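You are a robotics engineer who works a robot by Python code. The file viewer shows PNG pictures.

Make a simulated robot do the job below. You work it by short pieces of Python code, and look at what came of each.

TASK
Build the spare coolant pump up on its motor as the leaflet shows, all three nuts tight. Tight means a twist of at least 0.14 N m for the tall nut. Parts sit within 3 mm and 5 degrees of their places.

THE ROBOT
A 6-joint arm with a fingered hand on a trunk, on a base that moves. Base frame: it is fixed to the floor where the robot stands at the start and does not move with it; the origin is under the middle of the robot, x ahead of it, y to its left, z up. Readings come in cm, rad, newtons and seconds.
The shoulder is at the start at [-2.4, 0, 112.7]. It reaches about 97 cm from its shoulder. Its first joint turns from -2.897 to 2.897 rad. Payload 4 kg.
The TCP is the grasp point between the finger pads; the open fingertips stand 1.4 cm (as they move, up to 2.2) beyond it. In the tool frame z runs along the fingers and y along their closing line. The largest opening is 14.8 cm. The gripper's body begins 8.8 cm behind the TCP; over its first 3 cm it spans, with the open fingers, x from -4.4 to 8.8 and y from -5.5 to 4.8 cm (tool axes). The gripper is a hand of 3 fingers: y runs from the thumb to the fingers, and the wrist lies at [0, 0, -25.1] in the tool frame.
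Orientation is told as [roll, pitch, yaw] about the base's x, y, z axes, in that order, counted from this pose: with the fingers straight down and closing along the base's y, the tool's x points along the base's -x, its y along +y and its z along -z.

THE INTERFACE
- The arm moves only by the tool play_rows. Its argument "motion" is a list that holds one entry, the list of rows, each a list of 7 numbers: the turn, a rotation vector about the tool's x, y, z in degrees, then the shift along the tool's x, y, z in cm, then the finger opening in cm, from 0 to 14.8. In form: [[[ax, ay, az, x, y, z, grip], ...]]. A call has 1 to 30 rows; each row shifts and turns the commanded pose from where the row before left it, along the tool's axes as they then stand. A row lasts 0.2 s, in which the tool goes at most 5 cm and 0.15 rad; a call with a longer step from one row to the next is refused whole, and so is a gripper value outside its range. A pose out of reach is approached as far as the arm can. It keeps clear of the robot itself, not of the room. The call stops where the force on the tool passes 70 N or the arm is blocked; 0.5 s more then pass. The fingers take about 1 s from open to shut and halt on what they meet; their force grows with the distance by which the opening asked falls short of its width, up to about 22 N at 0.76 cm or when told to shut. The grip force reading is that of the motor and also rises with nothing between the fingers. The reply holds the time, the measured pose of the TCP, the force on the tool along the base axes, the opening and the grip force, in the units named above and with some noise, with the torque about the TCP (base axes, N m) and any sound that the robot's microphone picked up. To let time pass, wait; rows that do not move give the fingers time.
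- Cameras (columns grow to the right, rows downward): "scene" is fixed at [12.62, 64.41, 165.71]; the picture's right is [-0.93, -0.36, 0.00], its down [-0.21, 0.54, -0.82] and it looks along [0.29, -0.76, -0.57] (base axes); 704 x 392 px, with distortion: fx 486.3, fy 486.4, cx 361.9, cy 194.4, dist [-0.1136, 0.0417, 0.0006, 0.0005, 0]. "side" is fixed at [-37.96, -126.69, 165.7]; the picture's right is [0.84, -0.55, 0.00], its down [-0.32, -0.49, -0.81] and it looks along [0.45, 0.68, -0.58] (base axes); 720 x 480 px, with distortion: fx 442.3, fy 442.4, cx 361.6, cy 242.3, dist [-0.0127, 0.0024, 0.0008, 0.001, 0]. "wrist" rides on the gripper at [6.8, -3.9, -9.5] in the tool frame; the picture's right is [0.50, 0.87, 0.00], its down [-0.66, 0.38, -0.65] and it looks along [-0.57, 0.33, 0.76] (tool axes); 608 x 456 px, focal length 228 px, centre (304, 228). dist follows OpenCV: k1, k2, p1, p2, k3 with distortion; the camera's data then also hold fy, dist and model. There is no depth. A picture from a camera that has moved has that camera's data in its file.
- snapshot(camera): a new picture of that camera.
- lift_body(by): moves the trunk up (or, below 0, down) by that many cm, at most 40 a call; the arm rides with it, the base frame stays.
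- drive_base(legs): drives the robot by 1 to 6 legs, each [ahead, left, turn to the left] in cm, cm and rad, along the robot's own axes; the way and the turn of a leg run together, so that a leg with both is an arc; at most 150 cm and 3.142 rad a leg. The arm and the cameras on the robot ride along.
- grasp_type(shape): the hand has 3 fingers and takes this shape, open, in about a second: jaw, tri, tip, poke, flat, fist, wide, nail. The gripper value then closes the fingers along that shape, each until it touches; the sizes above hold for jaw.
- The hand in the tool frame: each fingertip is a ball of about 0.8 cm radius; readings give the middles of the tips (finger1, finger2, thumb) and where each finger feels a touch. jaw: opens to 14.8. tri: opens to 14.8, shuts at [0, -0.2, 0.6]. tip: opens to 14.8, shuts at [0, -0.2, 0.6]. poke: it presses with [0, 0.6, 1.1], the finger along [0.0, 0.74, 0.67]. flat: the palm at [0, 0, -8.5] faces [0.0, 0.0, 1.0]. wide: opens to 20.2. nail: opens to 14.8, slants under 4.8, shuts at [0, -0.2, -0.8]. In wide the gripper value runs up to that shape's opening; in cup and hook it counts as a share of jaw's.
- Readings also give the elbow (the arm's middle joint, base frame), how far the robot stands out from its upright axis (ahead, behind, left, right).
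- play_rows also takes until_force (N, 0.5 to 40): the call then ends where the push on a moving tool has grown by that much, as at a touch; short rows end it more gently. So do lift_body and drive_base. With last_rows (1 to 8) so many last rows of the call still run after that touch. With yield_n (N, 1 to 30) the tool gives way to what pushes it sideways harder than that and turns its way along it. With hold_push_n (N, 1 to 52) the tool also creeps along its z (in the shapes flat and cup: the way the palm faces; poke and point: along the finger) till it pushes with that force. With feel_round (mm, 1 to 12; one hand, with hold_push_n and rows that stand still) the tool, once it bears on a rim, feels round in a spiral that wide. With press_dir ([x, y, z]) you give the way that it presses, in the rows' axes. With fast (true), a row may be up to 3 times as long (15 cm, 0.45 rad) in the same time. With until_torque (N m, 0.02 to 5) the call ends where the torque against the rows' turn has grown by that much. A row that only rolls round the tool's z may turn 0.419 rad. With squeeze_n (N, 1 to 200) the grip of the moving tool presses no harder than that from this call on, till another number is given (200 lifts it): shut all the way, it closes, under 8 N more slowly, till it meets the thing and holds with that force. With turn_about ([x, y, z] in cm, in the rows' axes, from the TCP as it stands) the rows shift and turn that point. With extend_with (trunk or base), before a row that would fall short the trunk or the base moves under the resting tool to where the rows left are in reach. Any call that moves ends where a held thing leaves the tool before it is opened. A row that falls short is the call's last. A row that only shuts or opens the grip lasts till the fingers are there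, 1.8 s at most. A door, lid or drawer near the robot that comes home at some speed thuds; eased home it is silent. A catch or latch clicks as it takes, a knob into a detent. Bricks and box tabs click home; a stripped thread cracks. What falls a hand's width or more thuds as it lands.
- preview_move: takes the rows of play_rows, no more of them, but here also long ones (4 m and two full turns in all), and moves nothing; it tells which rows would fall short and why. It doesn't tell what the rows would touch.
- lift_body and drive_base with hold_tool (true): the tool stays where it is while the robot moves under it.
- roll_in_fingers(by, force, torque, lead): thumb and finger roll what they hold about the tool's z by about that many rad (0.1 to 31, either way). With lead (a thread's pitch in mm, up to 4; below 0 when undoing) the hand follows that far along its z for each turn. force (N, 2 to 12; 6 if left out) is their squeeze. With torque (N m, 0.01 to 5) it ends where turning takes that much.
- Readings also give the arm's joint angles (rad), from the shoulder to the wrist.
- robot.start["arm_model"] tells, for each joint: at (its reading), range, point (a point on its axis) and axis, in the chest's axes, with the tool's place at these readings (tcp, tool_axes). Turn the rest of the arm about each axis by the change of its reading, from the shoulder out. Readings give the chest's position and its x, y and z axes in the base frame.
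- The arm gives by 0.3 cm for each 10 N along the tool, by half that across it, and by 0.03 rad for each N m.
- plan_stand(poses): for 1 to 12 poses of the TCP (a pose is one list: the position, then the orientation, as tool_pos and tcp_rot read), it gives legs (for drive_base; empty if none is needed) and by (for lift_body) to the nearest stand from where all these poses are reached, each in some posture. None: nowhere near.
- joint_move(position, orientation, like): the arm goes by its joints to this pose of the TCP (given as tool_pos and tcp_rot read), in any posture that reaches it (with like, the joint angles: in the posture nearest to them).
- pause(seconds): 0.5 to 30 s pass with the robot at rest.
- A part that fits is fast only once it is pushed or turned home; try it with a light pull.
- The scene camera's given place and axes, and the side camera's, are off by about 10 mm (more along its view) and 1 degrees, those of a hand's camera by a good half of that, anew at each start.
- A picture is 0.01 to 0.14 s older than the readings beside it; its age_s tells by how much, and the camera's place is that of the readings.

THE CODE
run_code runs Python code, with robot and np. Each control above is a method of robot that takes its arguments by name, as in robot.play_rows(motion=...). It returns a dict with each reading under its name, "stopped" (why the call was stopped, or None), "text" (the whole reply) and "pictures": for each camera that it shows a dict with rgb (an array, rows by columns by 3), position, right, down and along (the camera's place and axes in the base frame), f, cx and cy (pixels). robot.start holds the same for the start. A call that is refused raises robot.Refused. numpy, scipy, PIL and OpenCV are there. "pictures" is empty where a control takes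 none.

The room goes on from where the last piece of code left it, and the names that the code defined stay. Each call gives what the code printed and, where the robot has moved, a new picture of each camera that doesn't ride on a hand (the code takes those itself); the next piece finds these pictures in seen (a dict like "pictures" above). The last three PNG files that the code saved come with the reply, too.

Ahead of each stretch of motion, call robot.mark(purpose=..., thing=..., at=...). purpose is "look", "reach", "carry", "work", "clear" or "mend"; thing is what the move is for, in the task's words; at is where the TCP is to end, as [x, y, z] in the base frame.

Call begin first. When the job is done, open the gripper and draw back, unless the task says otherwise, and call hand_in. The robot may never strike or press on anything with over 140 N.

Request:
begin()

```text
The code runs in /workdir/runs/start0.
t: 0.0
tool_pos: [-20.07, -26.74, 122.28]
tcp_rot: [-0.003, -0.003, 0.001]
ft_force: [-0.1, -0.5, 0.3]
torque: [-0.02, 0.02, -0.01]
opening: 14.78
finger_force: 0.1
shape: jaw
fingertips: [[7.17, 4.17, 0.58], [-7.16, 4.07, 0.68], [0.05, -8.18, 0.6]]
joint angles: [2.26, -0.093, 0.0, 1.936, 0.106, 1.384, 2.428]
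elbow: [2.53, -0.25, 149.96]
trunk travel left (down, up): [-27.6, 4.0]
robot x, y, heading: [0.02, -0.06, -0.001]
stands out: [26.0, 29.5, 35.6, 35.9]
chest position: [-5.3, 0.05, 113.06]
chest axes: [[0.9914, 0.0, -0.1307], [0.0, 1.0, 0.0], [0.1307, 0.0, 0.9914]]
at 0 s; pictures: scene, side
```

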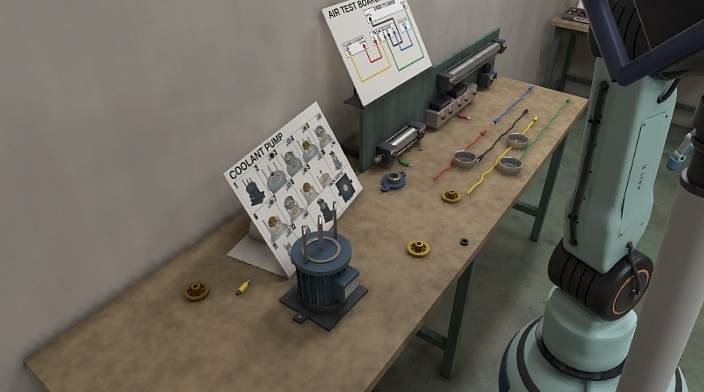

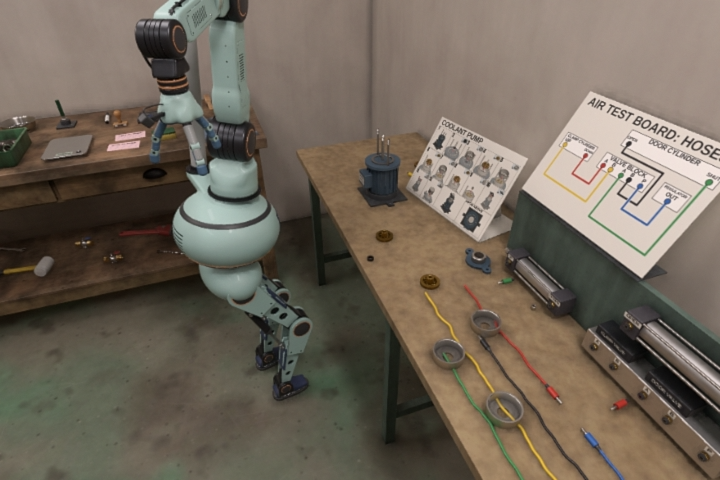

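```python
import numpy as np, cv2, json
from PIL import Image
s=robot.start
print(s.keys())
print(s['text'])
print(s['arm_model'])
for k,p in s['pictures'].items():
    print(k,{a:(b if a!='rgb' else b.shape) for a,b in p.items()})
def up(p,box,sc,name):
    im=Image.fromarray(p['rgb'] if isinstance(p,dict) else p).crop(box)
    im=im.resize((int(im.width*sc),int(im.height*sc)),Image.LANCZOS); im.save(name)
up(s['pictures']['scene'],(200,80,400,340),5,'a.png')
up(s['pictures']['side'],(340,100,560,320),5,'b.png')
w=robot.snapshot(camera='wrist')
print(w['text'])
Image.fromarray(w['pictures']['wrist']['rgb']).save('c.png')
```

```text
dict_keys(['stopped', 'text', 't', 'tool_pos', 'tcp_rot', 'ft_force', 'torque', 'opening', 'finger_force', 'shape', 'fingertips', 'joint angles', 'elbow', 'trunk travel left (down, up)', 'robot x, y, heading', 'stands out', 'chest position', 'chest axes', 'pictures', 'arm_model'])
t: 0.0
tool_pos: [-20.07, -26.74, 122.28]
tcp_rot: [-0.003, -0.003, 0.001]
ft_force: [-0.1, -0.5, 0.3]
torque: [-0.02, 0.02, -0.01]
opening: 14.78
finger_force: 0.1
shape: jaw
fingertips: [[7.17, 4.17, 0.58], [-7.16, 4.07, 0.68], [0.05, -8.18, 0.6]]
joint angles: [2.26, -0.093, 0.0, 1.936, 0.106, 1.384, 2.428]
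elbow: [2.53, -0.25, 149.96]
trunk travel left (down, up): [-27.6, 4.0]
robot x, y, heading: [0.02, -0.06, -0.001]
stands out: [26.0, 29.5, 35.6, 35.9]
chest position: [-5.3, 0.05, 113.06]
chest axes: [[0.9914, 0.0, -0.1307], [0.0, 1.0, 0.0], [0.1307, 0.0, 0.9914]]
{'at': [2.26107, -0.09285, 0.0, 1.93487, 0.10577, 1.38352, 2.42723], 'range': [[-2.86234, 2.86234], [-1.46608, 2.05949], [0.0, 0.0], [0.03491, 2.56563], [-2.86234, 2.86234], [-2.00713, 2.00713], [-3.00197, 3.00197]], 'point': [[3.0, 0.0, -16.75], [3.0, 0.0, 0.0], [3.66, 0.8, 11.18], [2.8, -0.24, 37.63], [-4.63, -9.24, 38.33], [-19.05, -26.7, 32.04], [-18.12, -26.72, 25.1]], 'axis': [[0.0, 0.0, -1.0], [0.7711, -0.6367, 0.0], [0.0, 0.0, 0.0], [0.7711, -0.6367, 0.0], [-0.6134, -0.7429, -0.2678], [0.7488, -0.655, 0.1018], [0.1325, -0.0026, -0.9912]], 'slides': [False, False, False, False, False, False, False], 'tcp': [-15.73, -26.77, 7.19], 'tool_axes': [[-0.9912, -0.0002, -0.1325], [0.0002, 1.0, -0.0026], [0.1325, -0.0026, -0.9912]]}
scene {'position': array([ 12.62,  64.41, 165.71]), 'right': array([-0.9329, -0.3601,  0.    ]), 'down': array([-0.207 ,  0.5361, -0.8184]), 'along': array([ 0.2947, -0.7635, -0.5747]), 'f': 486.3, 'cx': 361.9, 'cy': 194.4, 'fy': 486.4, 'dist': array([-0.1136,  0.0417,  0.0006,  0.0005,  0.    ]), 'model': 'radial', 'age_s': 0.051, 'rgb': (392, 704, 3)}
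wrist {'position': array([-26.76, -30.67, 131.73]), 'right': array([-0.4983,  0.8669, -0.0036]), 'down': array([0.6556, 0.3795, 0.6528]), 'along': array([ 0.5674,  0.323 , -0.7575]), 'f': 228.4, 'cx': 304.0, 'cy': 228.0, 'age_s': 0.028, 'rgb': (456, 608, 3)}
side {'position': array([ -37.96, -126.69,  165.7 ]), 'right': array([ 0.8358, -0.5491,  0.    ]), 'down': array([-0.3193, -0.486 , -0.8135]), 'along': array([ 0.4467,  0.6799, -0.5815]), 'f': 442.3, 'cx': 361.6, 'cy': 242.3, 'fy': 442.4, 'dist': array([-0.0127,  0.0024,  0.0008,  0.001 ,  0.    ]), 'model': 'radial', 'age_s': 0.04, 'rgb': (480, 720, 3)}
taken
at 0 s; pictures: a.png, b.png, c.png
```

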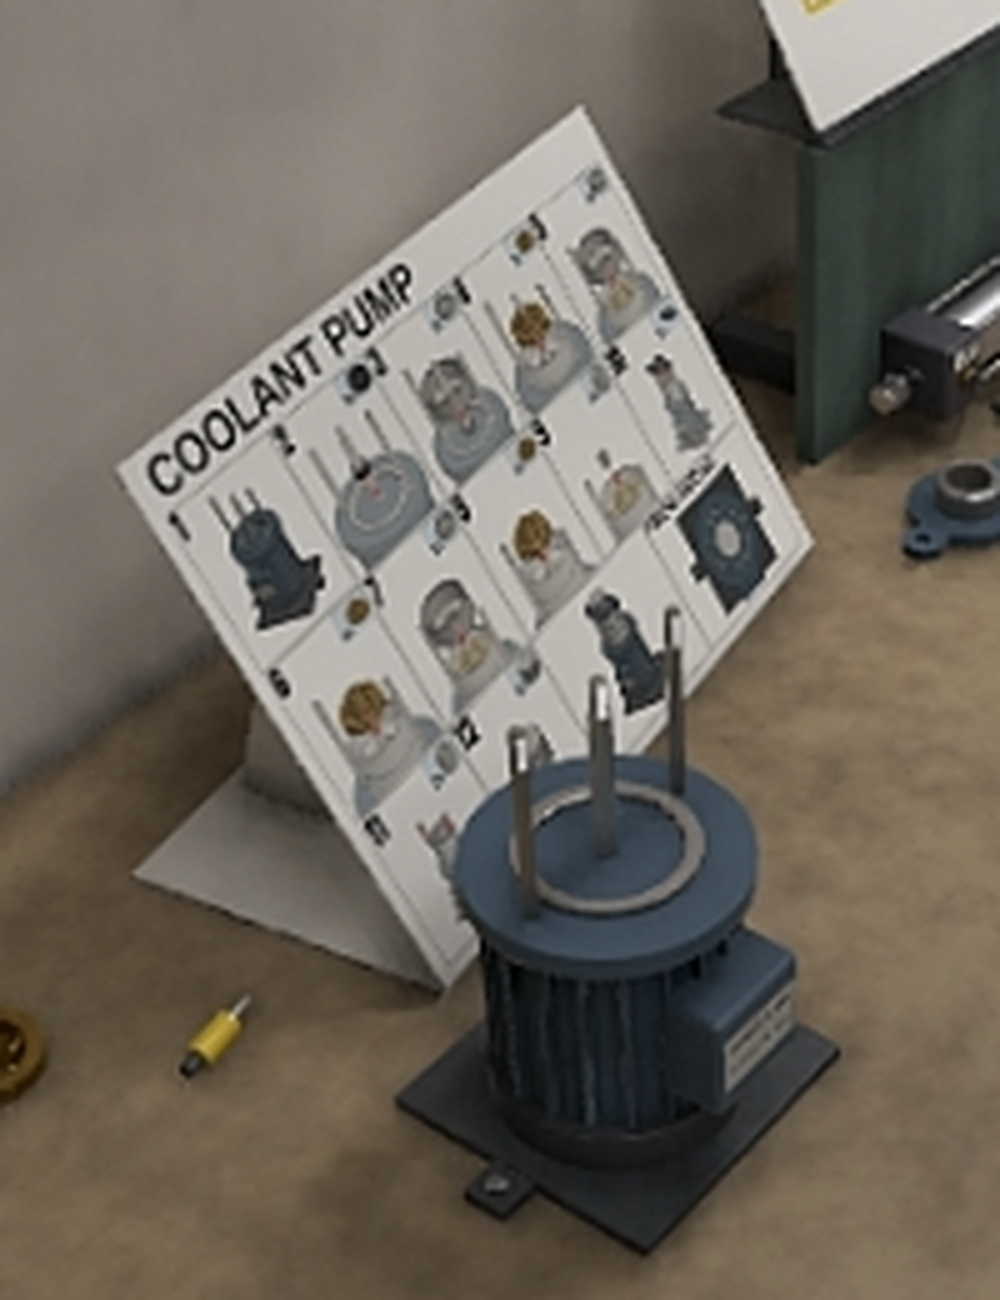

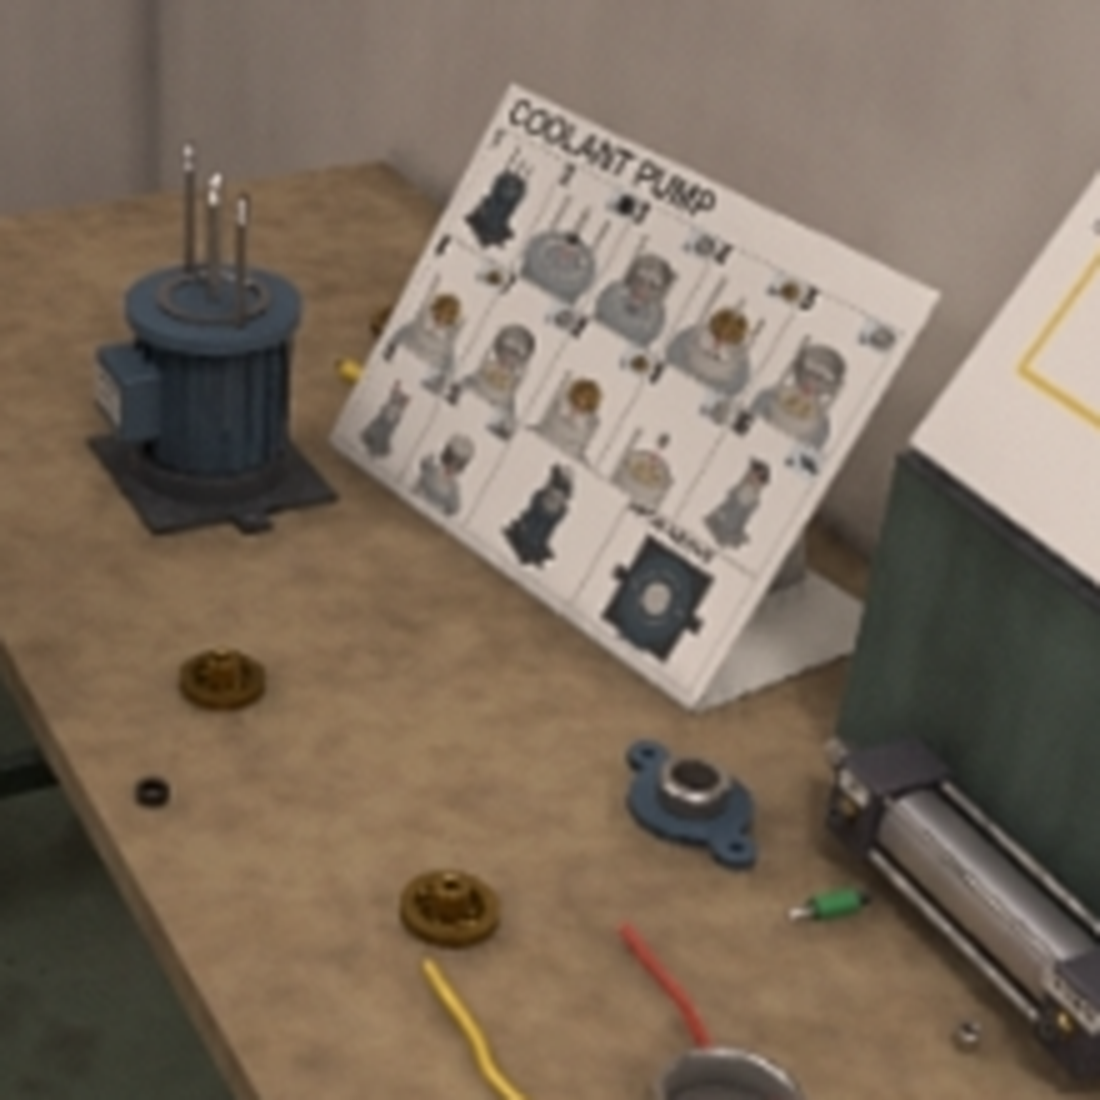

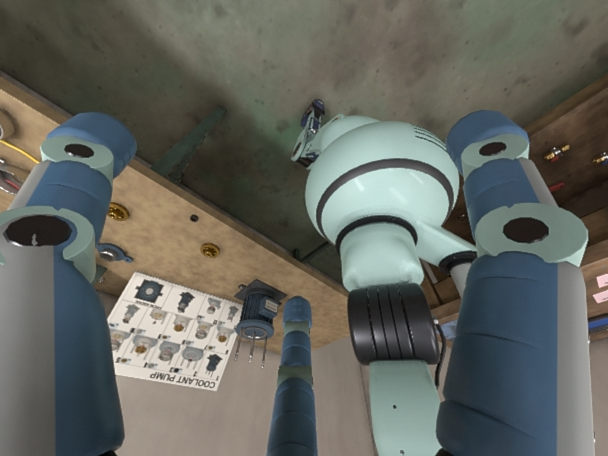

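```python
from scipy.spatial.transform import Rotation as Rot
def camK(p):
    return np.array([[p['f'],0,p['cx']],[0,p.get('fy',p['f']),p['cy']],[0,0,1.]]), np.array(p.get('dist',np.zeros(5)),float)
def camR(p): return np.array([p['right'],p['down'],p['along']],float)
def ray(p,uv):
    K,d=camK(p)
    n=cv2.undistortPoints(np.array([[uv]],float),K,d)[0,0]
    v=camR(p).T@np.array([n[0],n[1],1.]); return np.array(p['position'],float),v/np.linalg.norm(v)
def proj(p,X):
    K,d=camK(p); X=np.atleast_2d(np.array(X,float))
    Xc=(X-p['position'])@camR(p).T
    return cv2.projectPoints(Xc,np.zeros(3),np.zeros(3),K,d)[0][:,0]
def onz(p,uv,z):
    o,v=ray(p,uv); return o+v*(z-o[2])/v[2]
def tri(*pairs):
    A=np.zeros((3,3));b=np.zeros(3);rs=[]
    for p,uv in pairs:
        o,v=ray(p,uv);M=np.eye(3)-np.outer(v,v);A+=M;b+=M@o;rs.append((o,M))
    X=np.linalg.solve(A,b)
    return X,[round(float(np.linalg.norm(M@(X-o))),2) for o,M in rs]
np.set_printoptions(precision=2,suppress=True,linewidth=150)
S0=s['pictures']['scene'];D0=s['pictures']['side']
pts={'shafttop':((320,216),(383,135.5)),'studL':((304,226),(377.6,129.5)),'studR':((334.5,201.5),(388.5,139.5)),'shaftbase':((321,251),(383,159.5)),
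'imp1':((418,248),(384.5,236)),'seal':((464.5,242),(370.5,258.5)),'imp2':((452,196),(430,282)),'cover':((394,178),(478.5,256)),
'ch1':((464,157),(486,319)),'ch2':((510,164),(449,350)),'ch3':((517,139),(504,406)),
'leafTL':((223,173.5),(442.5,117)),'leafTR':((316,101),(528,158.5)),'leafBR':((362.5,188.5),(478.5,241.5)),'leafBL':((288.5,278),(406,188))}
for k,(a,b) in pts.items(): print(k,*tri((S0,a),(D0,b)))
up(S0,(370,60,610,280),5,'a.png')
up(D0,(400,240,720,480),4,'b.png')
up(S0,(10,200,410,392),3.5,'c.png')
```

```text
shafttop [ 49.57  -6.35 105.24] [0.66, 0.66]
studL [ 50.71  -1.55 105.74] [0.53, 0.53]
studR [ 48.42 -11.29 105.79] [0.57, 0.57]
shaftbase [49.88 -6.16 95.83] [0.78, 0.78]
imp1 [ 33.92 -30.09  81.9 ] [0.66, 0.66]
seal [ 23.21 -37.26  81.59] [0.84, 0.84]
imp2 [ 30.88 -56.42  82.09] [0.85, 0.85]
cover [ 49.4  -56.95  83.95] [0.89, 0.89]
ch1 [ 31.57 -77.04  84.21] [0.88, 0.88]
ch2 [ 16.86 -79.09  83.75] [1.14, 1.14]
ch3 [ 16.31 -96.77  84.03] [0.87, 0.87]
leafTL [ 74.66  -9.31 107.96] [0.48, 0.48]
leafTR [ 71.56 -51.15 108.31] [0.46, 0.46]
leafBR [ 57.03 -50.01  82.38] [0.68, 0.68]
leafBL [60.16 -8.11 81.97] [0.64, 0.64]
at 0 s; pictures: a.png, b.png, c.png
```

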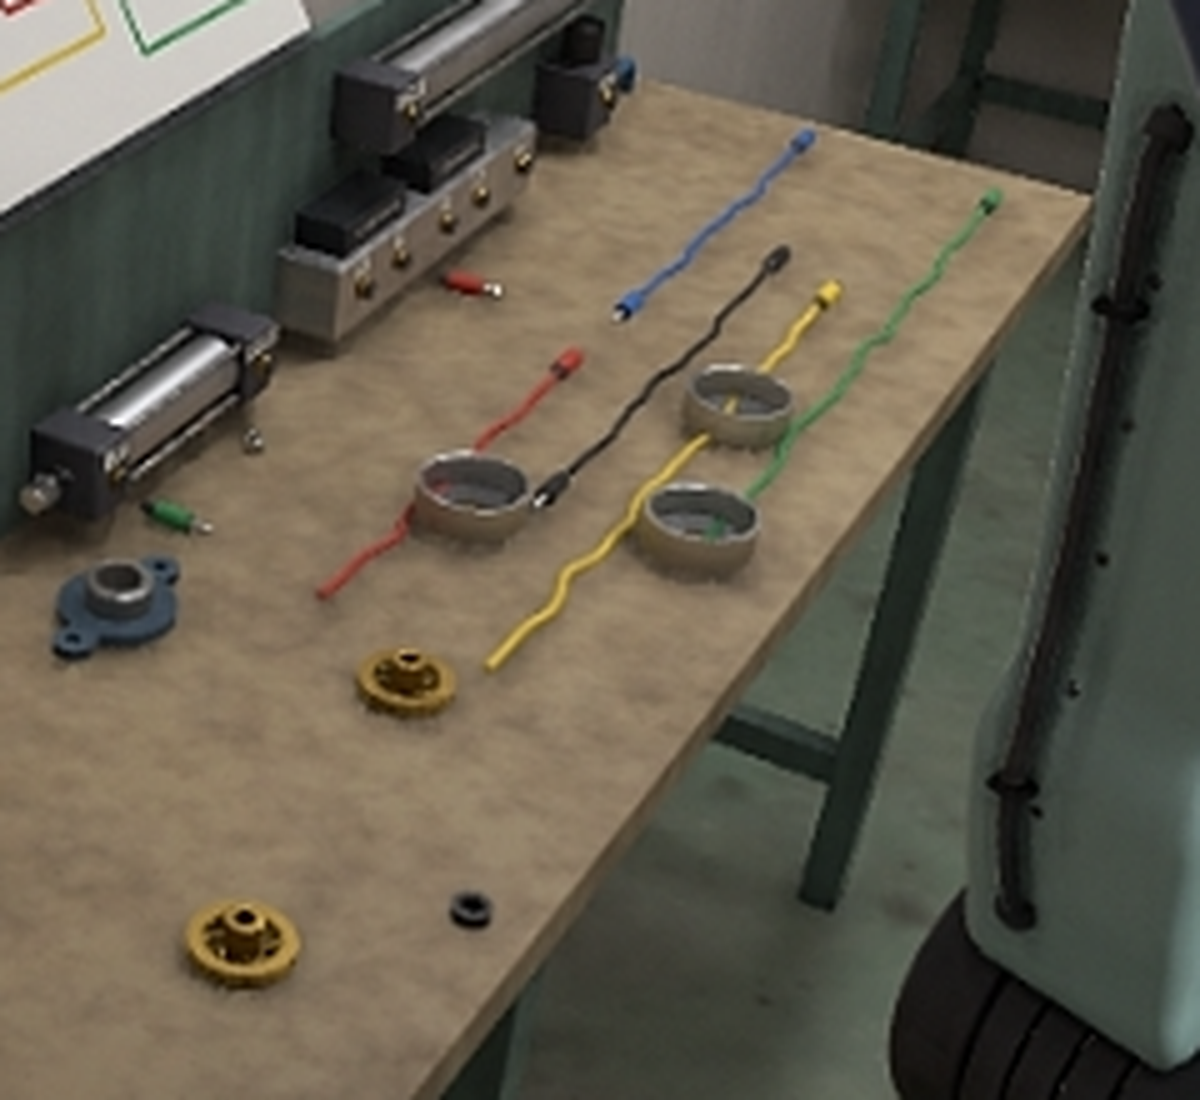

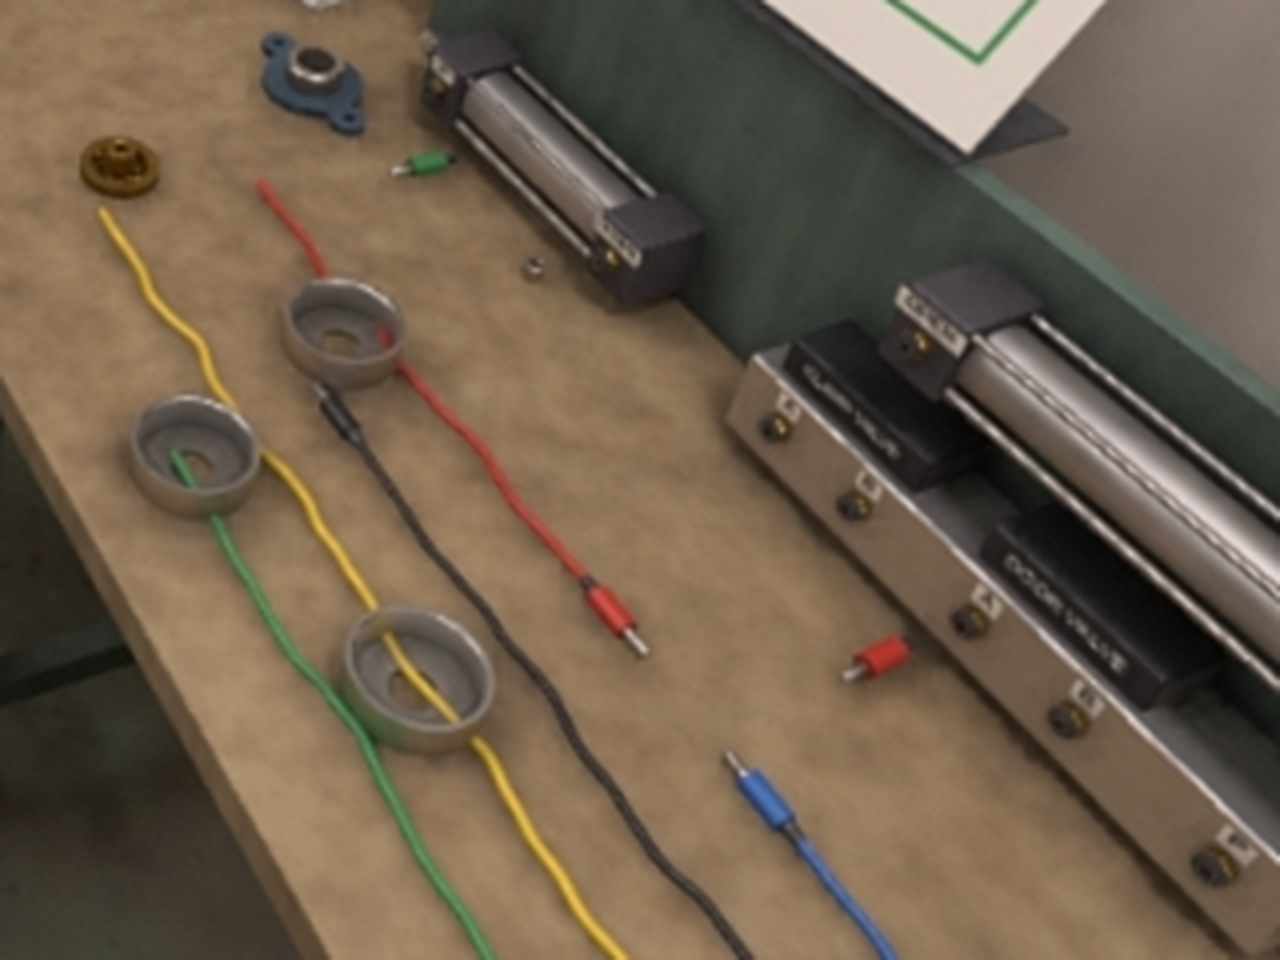

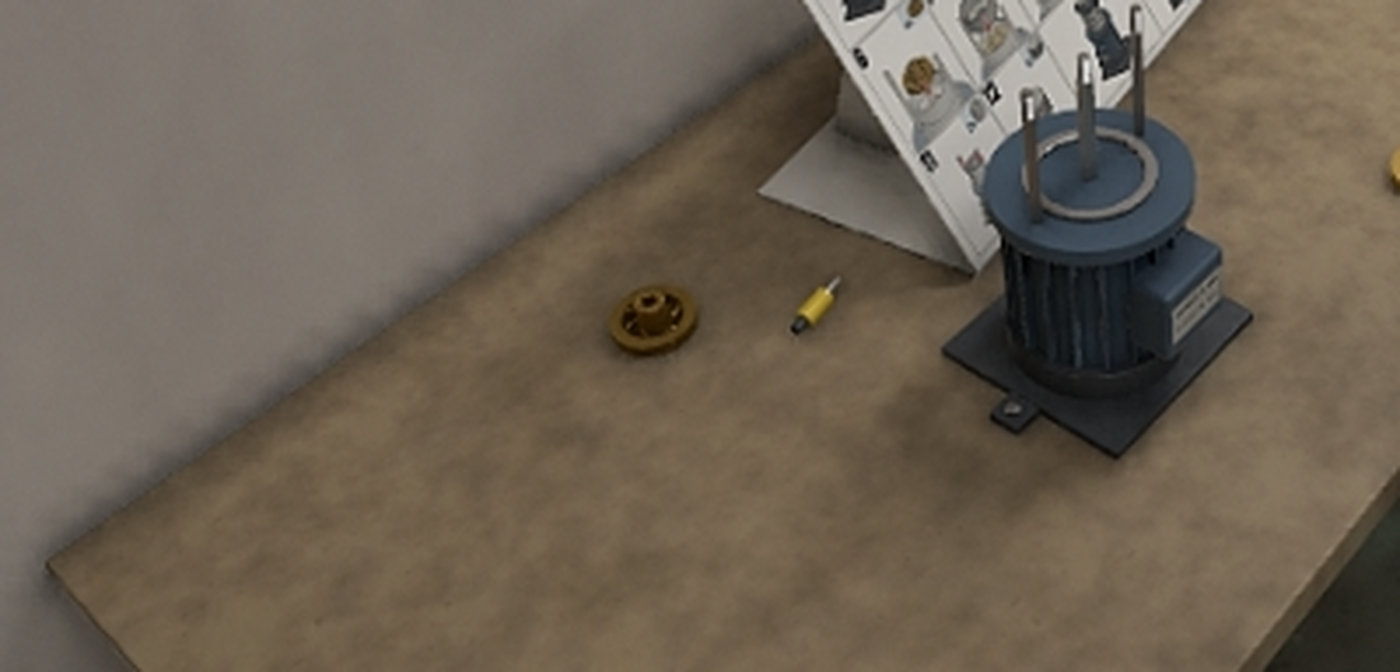

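```python
up(D0,(0,80,280,320),5,'a.png')
def rect(p,quad,W=1400,H=1000):
    Hm=cv2.getPerspectiveTransform(np.float32(quad),np.float32([[0,0],[W,0],[W,H],[0,H]]))
    return cv2.warpPerspective(p['rgb'],Hm,(W,H),flags=cv2.INTER_CUBIC)
Image.fromarray(rect(S0,[(223,173.5),(316,101),(362.5,188.5),(288.5,278)])).save('b.png')
up(w['pictures']['wrist'],(80,180,340,410),5,'c.png')
```

```text
at 0 s; pictures: a.png, b.png, c.png
```

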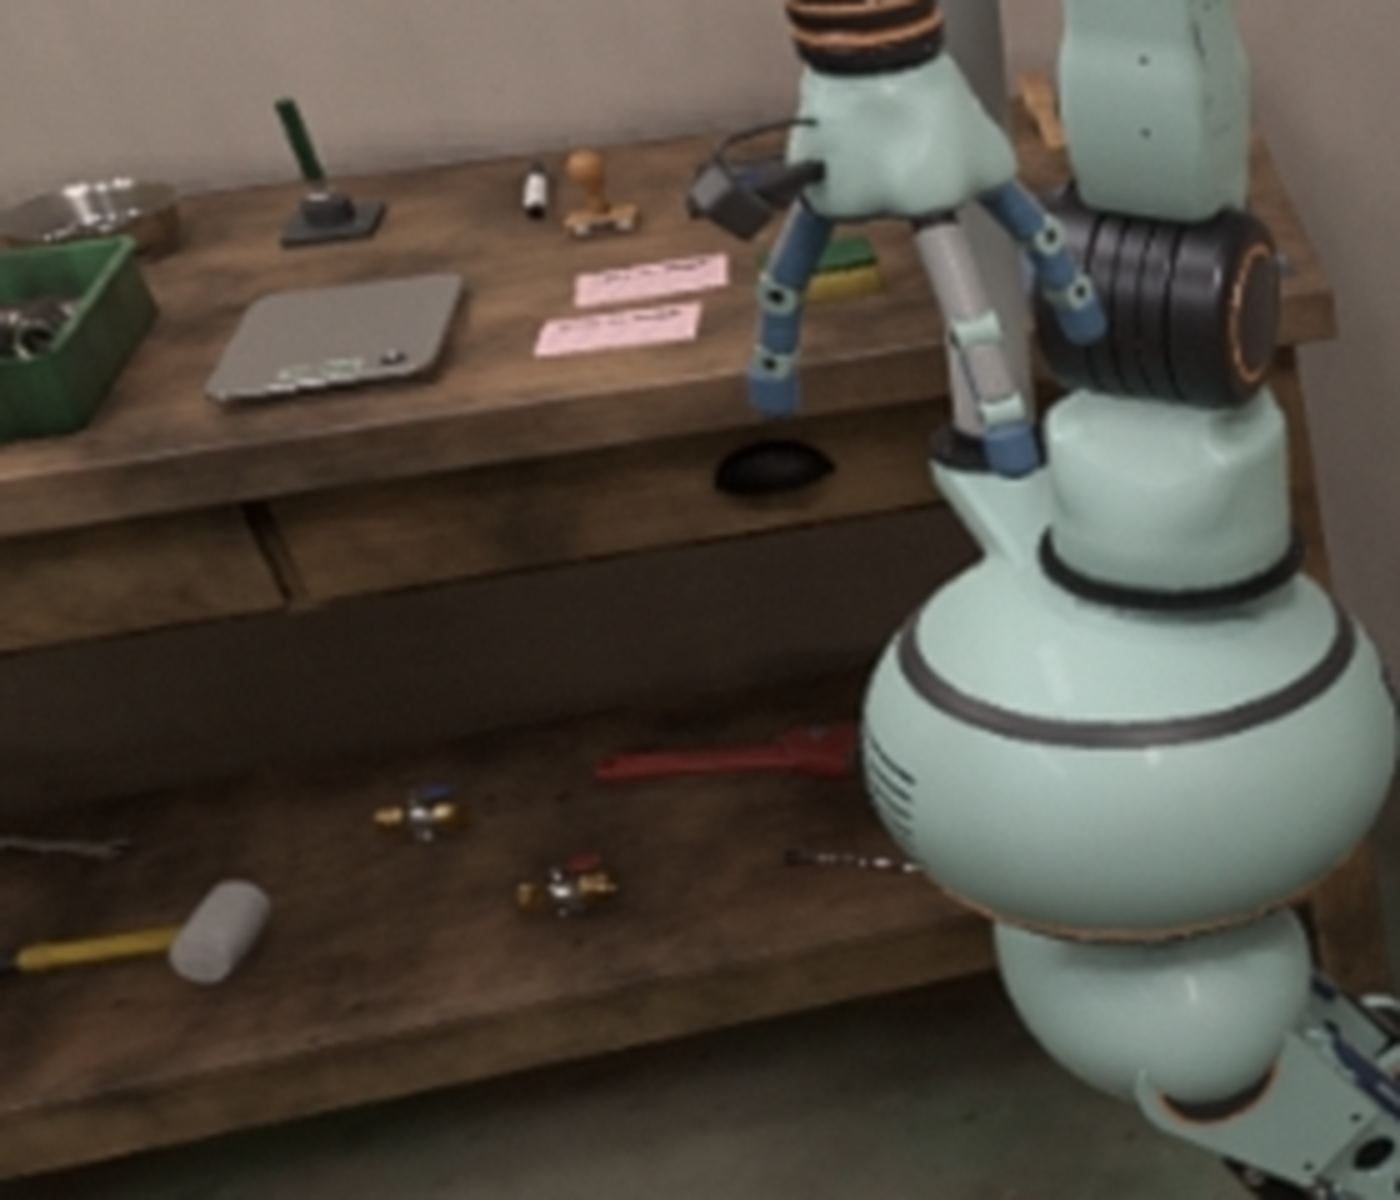

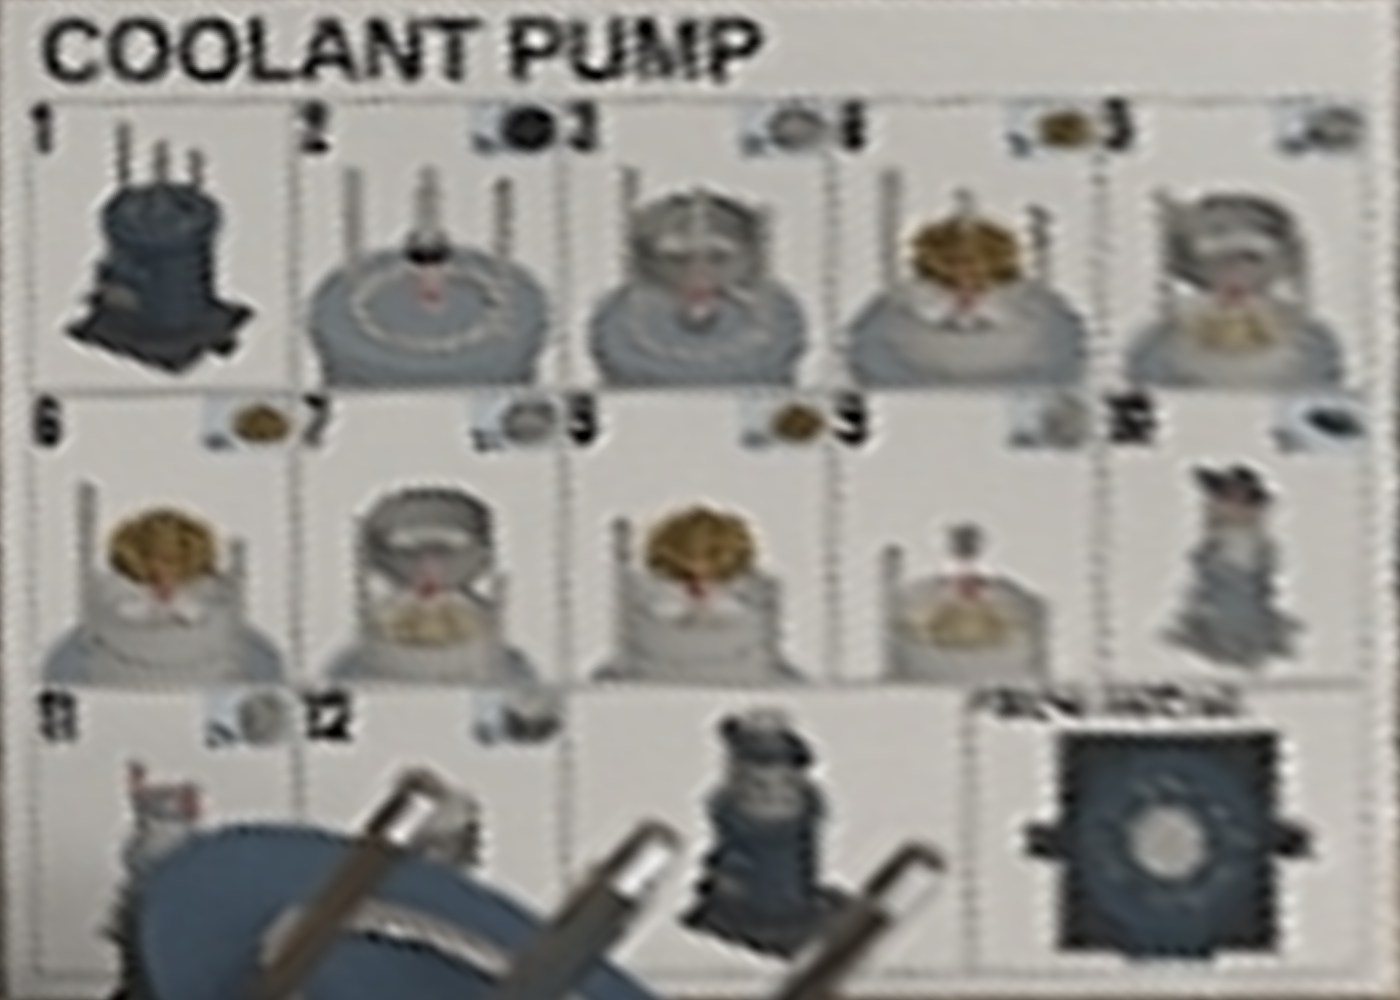

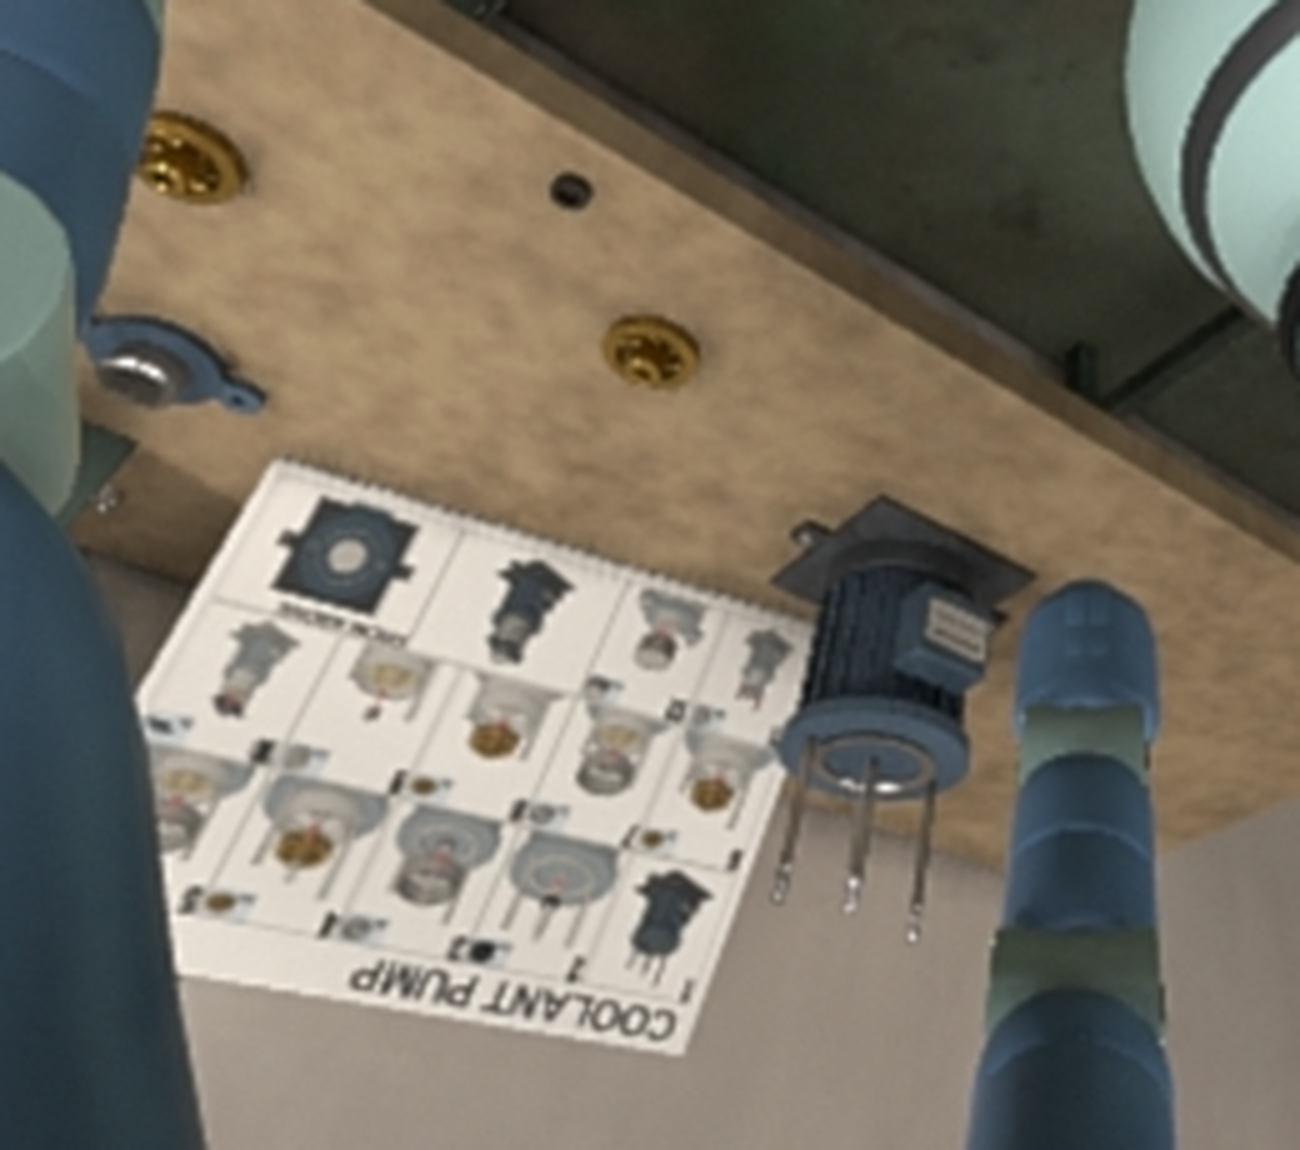

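```python
def snap(cam,n=1):
    ps=[robot.snapshot(camera=cam)['pictures'][cam] for i in range(n)]
    p=dict(ps[-1]); p['rgb']=np.clip(np.mean([q['rgb'].astype(float) for q in ps],0)+.5,0,255).astype(np.uint8); return p
S0=snap('scene',8);D0=snap('side',8);W0=snap('wrist',8)
up(D0,(280,110,560,330),5,'a.png')
up(S0,(330,40,600,240),5,'b.png')
up(W0,(0,60,360,400),4,'c.png')
```

```text
at 0 s; pictures: a.png, b.png, c.png
```

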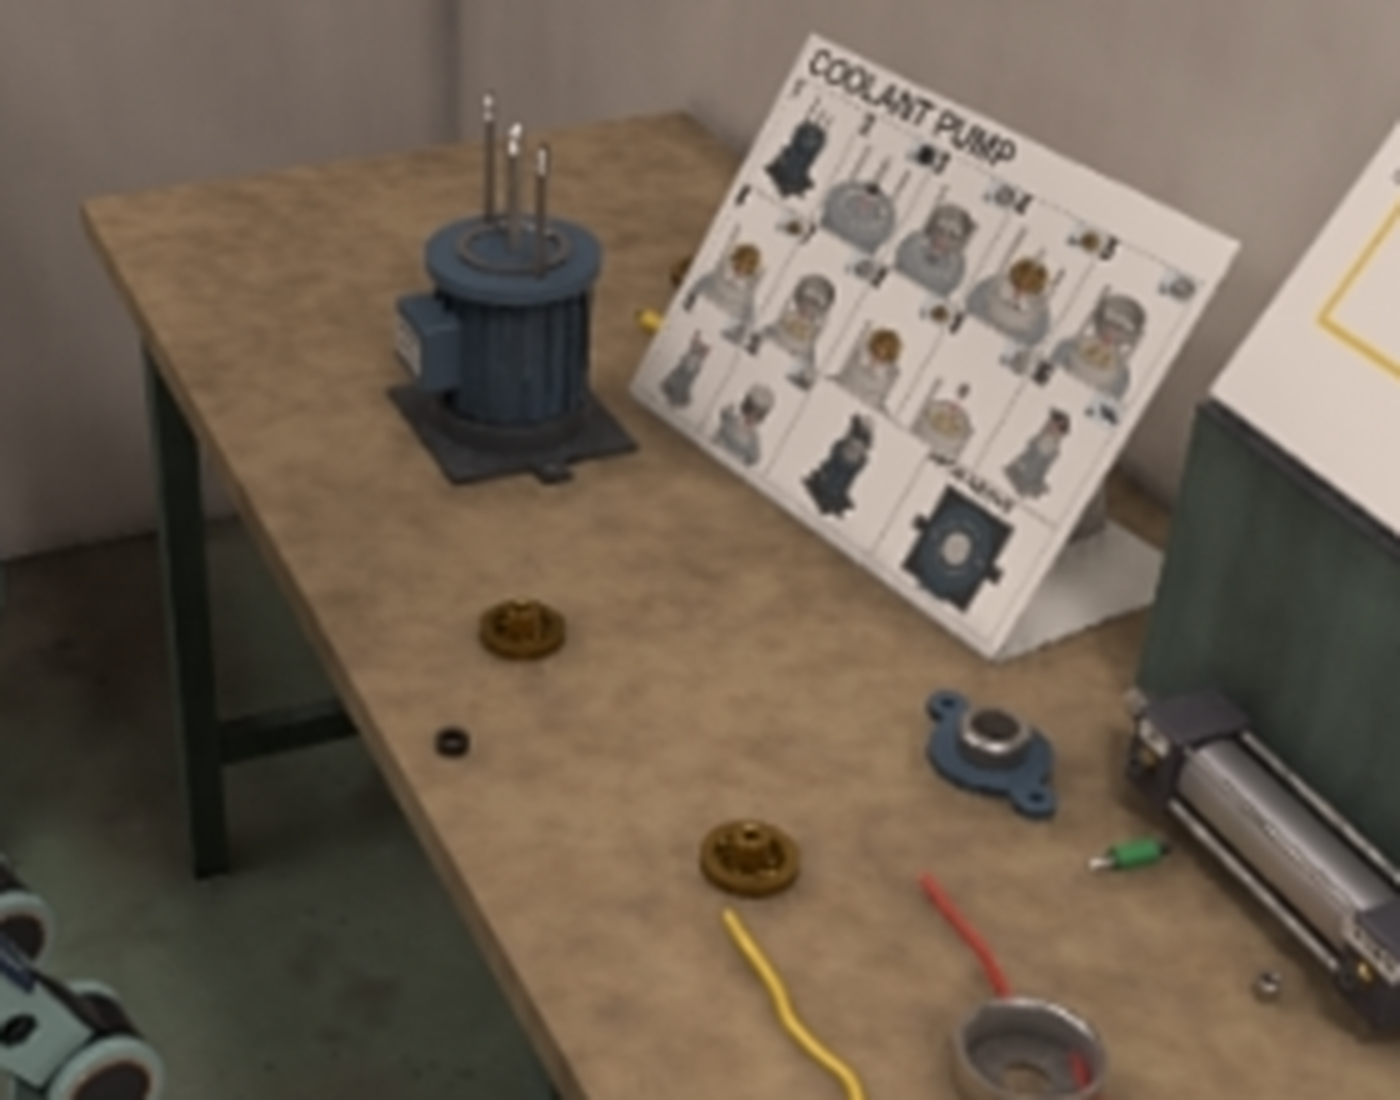

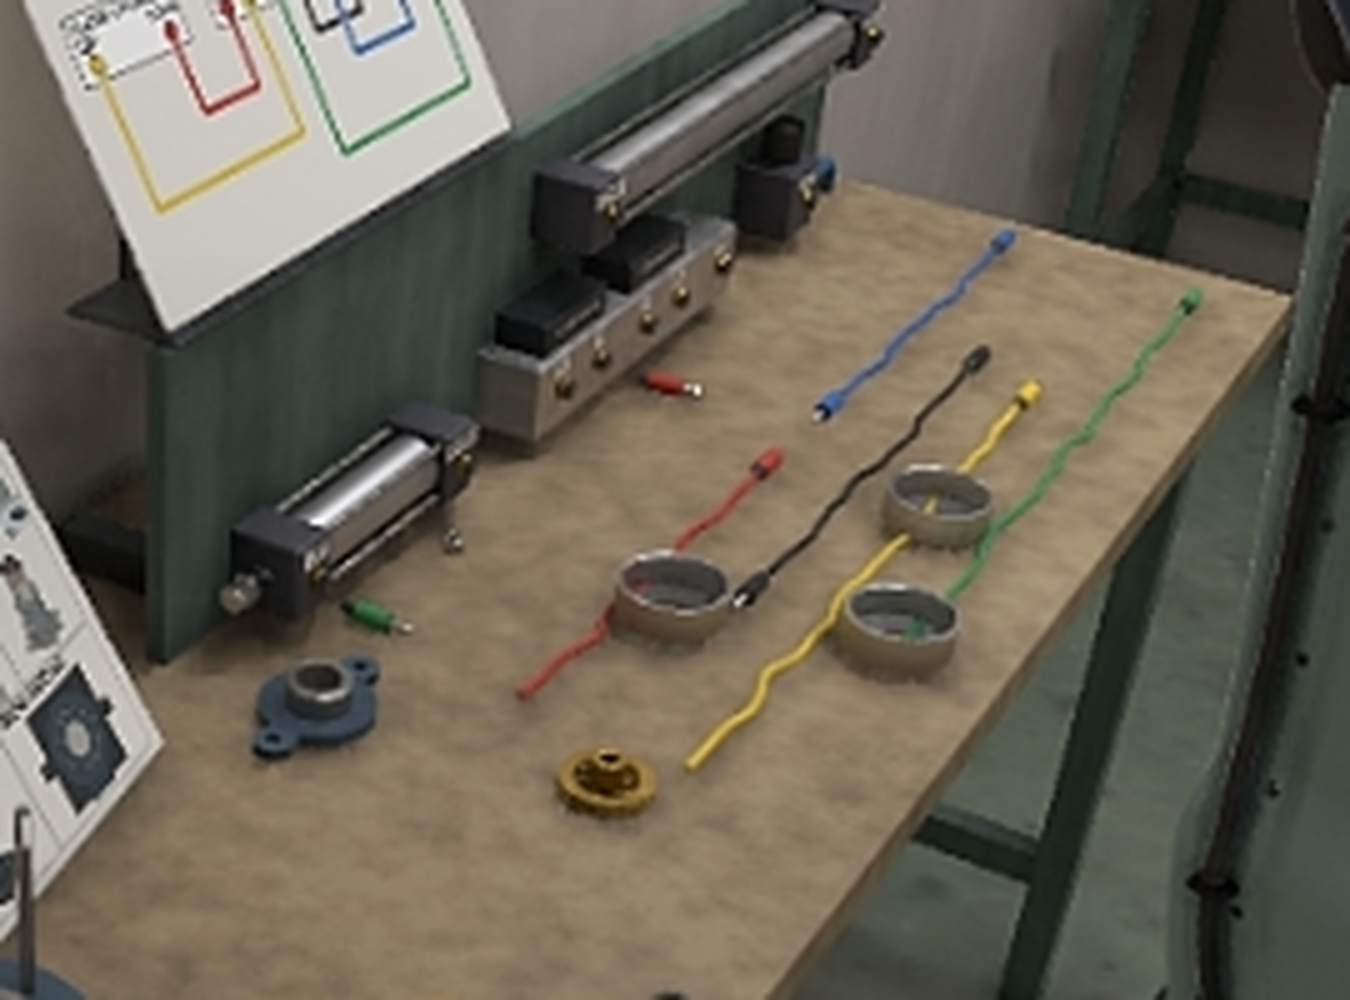

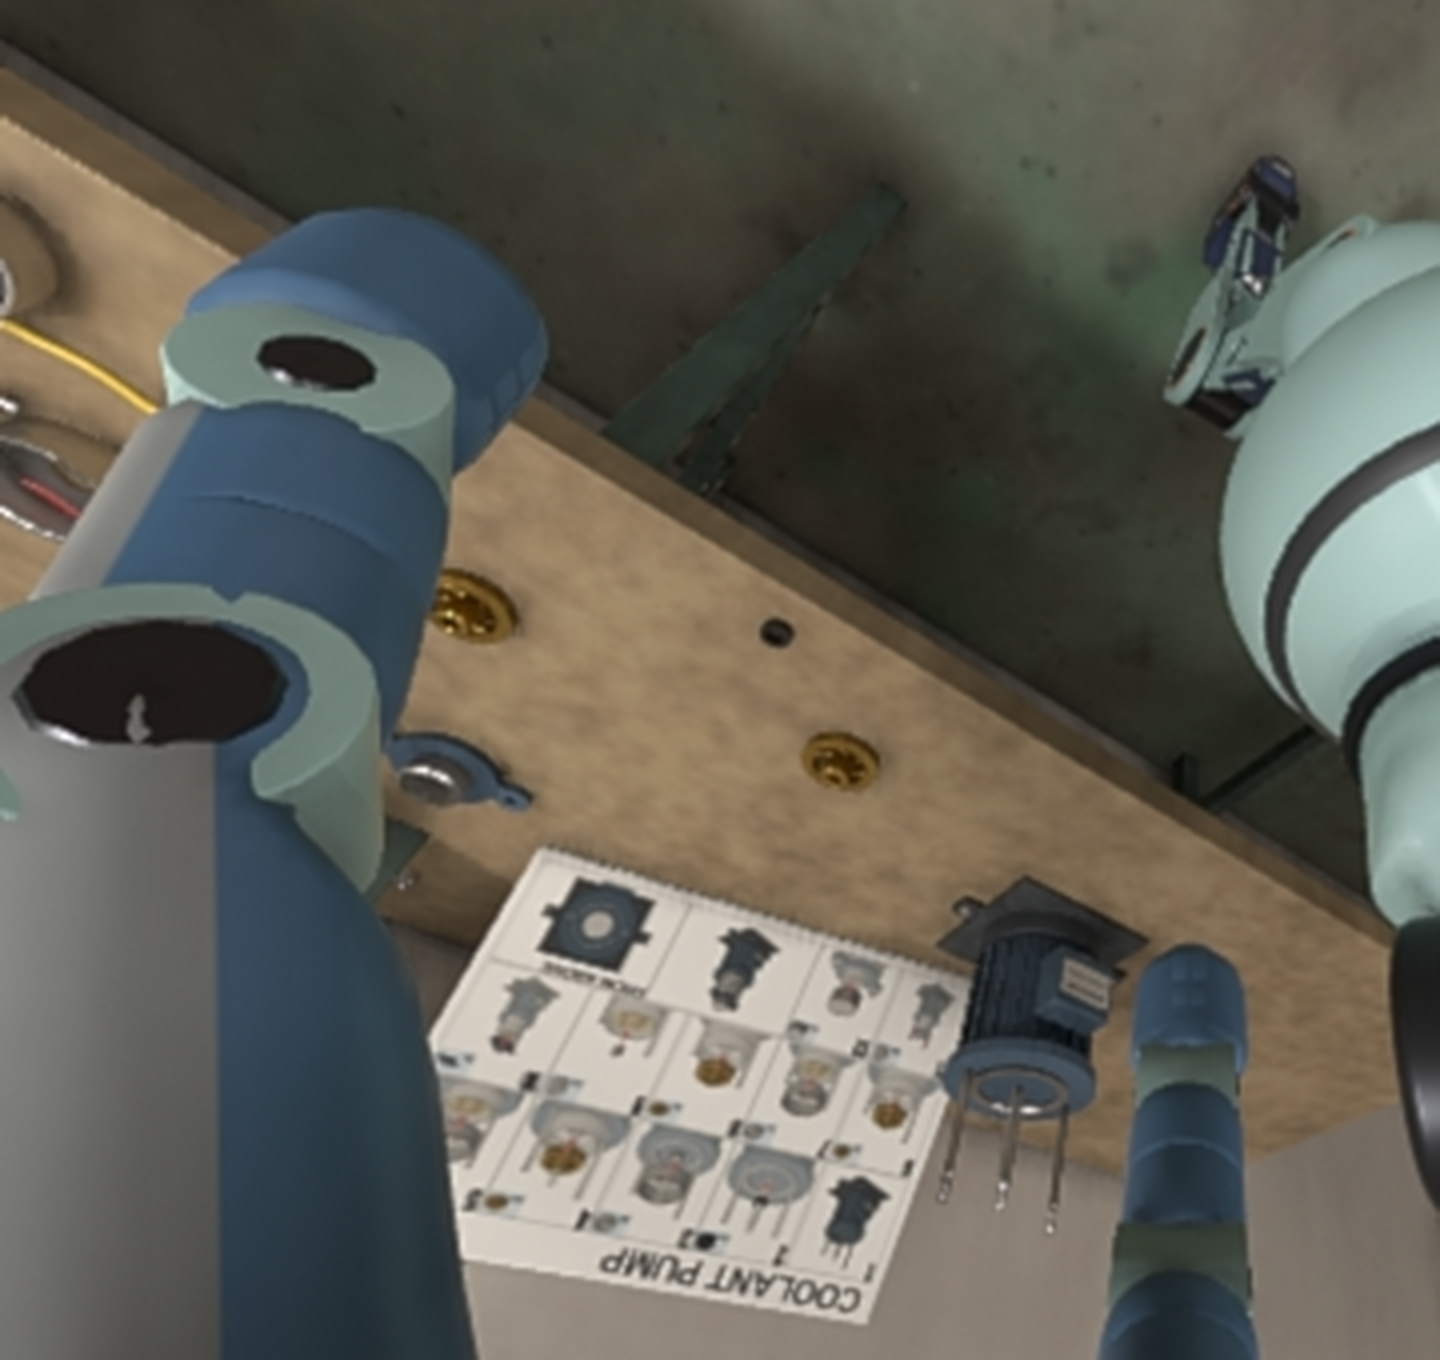

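```python
print('shiny',onz(W0,(101,280),81.5))
print('nut',tri((S0,(420.7,148.5)),(D0,(533.5,307))))
print('imp3',onz(S0,(196.5,291),82.0),tri((S0,(196.5,291)),(D0,(420,165))))
print('corner',onz(D0,(296,150),81),onz(D0,(417,132.5),81),onz(S0,(24,361),81),onz(S0,(588,99),81),onz(S0,(375,388),81),onz(D0,(475,476),81))
for k,uv in {'seal':(194.2,218.2),'imp1':(210.2,250.5),'shaftbase':(254.5,331),'shafttop':(250.2,362)}.items():
    print(k,tri((W0,uv),(S0,pts[k][0]),(D0,pts[k][1])),tri((W0,uv),(S0,pts[k][0])),tri((W0,uv),(D0,pts[k][1])))
Y=-1.8
def P(x,y,z,yaw=Y): return [x,y,z,0,0,yaw]
for name,ps in {'seal+motor':[P(23,-37,82),P(49.6,-6.3,112),P(49.6,-6.3,97)],
 'chambers':[P(49.6,-6.3,112),P(49.6,-6.3,97),P(16.3,-96.8,83),P(31.6,-77,83),P(17,-79,83),P(23,-37,82)],
 'all':[P(49.6,-6.3,112),P(49.6,-6.3,97),P(16.3,-96.8,83),P(31.6,-77,83),P(17,-79,83),P(23,-37,82),P(48,-79,82),P(49.4,-57,83)],
 'imp3':[P(49.6,-6.3,112),P(74,8,83)]}.items():
    try: print(name,robot.plan_stand(poses=ps)['text'])
    except Exception as e: print(name,e)
```

```text
shiny [ 69.4  -60.62  81.5 ]
nut (array([ 46.99, -79.93,  82.62]), [0.75, 0.75])
imp3 [77.76  4.39 82.  ] (array([77.86,  4.44, 82.34]), [0.3, 0.3])
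corner [42.16 50.96 81.  ] [102.89  36.73  81.  ] [100.84  34.97  81.  ] [  -9.99 -151.48   81.  ] [29.96 12.4  81.  ] [   3.23 -103.12   81.  ]
seal (array([ 23.16, -37.49,  81.57]), [0.23, 0.86, 0.86]) (array([ 22.75, -37.49,  81.36]), [0.44, 0.44]) (array([ 23.55, -37.66,  81.74]), [0.45, 0.45])
imp1 (array([ 33.87, -30.23,  81.81]), [0.2, 0.61, 0.74]) (array([ 33.54, -30.24,  81.59]), [0.25, 0.25]) (array([ 34.25, -30.27,  81.84]), [0.43, 0.43])
shaftbase (array([49.87, -6.36, 95.6 ]), [0.36, 0.68, 0.94]) (array([49.58, -6.45, 95.17]), [0.22, 0.22]) (array([50.47, -6.22, 95.61]), [0.61, 0.61])
shafttop (array([ 49.56,  -6.34, 105.18]), [0.11, 0.61, 0.71]) (array([ 49.18,  -6.29, 104.99]), [0.22, 0.22]) (array([ 50.42,  -5.96, 105.08]), [0.32, 0.32])
seal+motor legs: []
by: 0.0
chambers legs: None
by: None
all legs: None
by: None
imp3 legs: [[22.5, 7.5, 0.0]]
by: -10.0
at 0 s; pictures: scene, side
```

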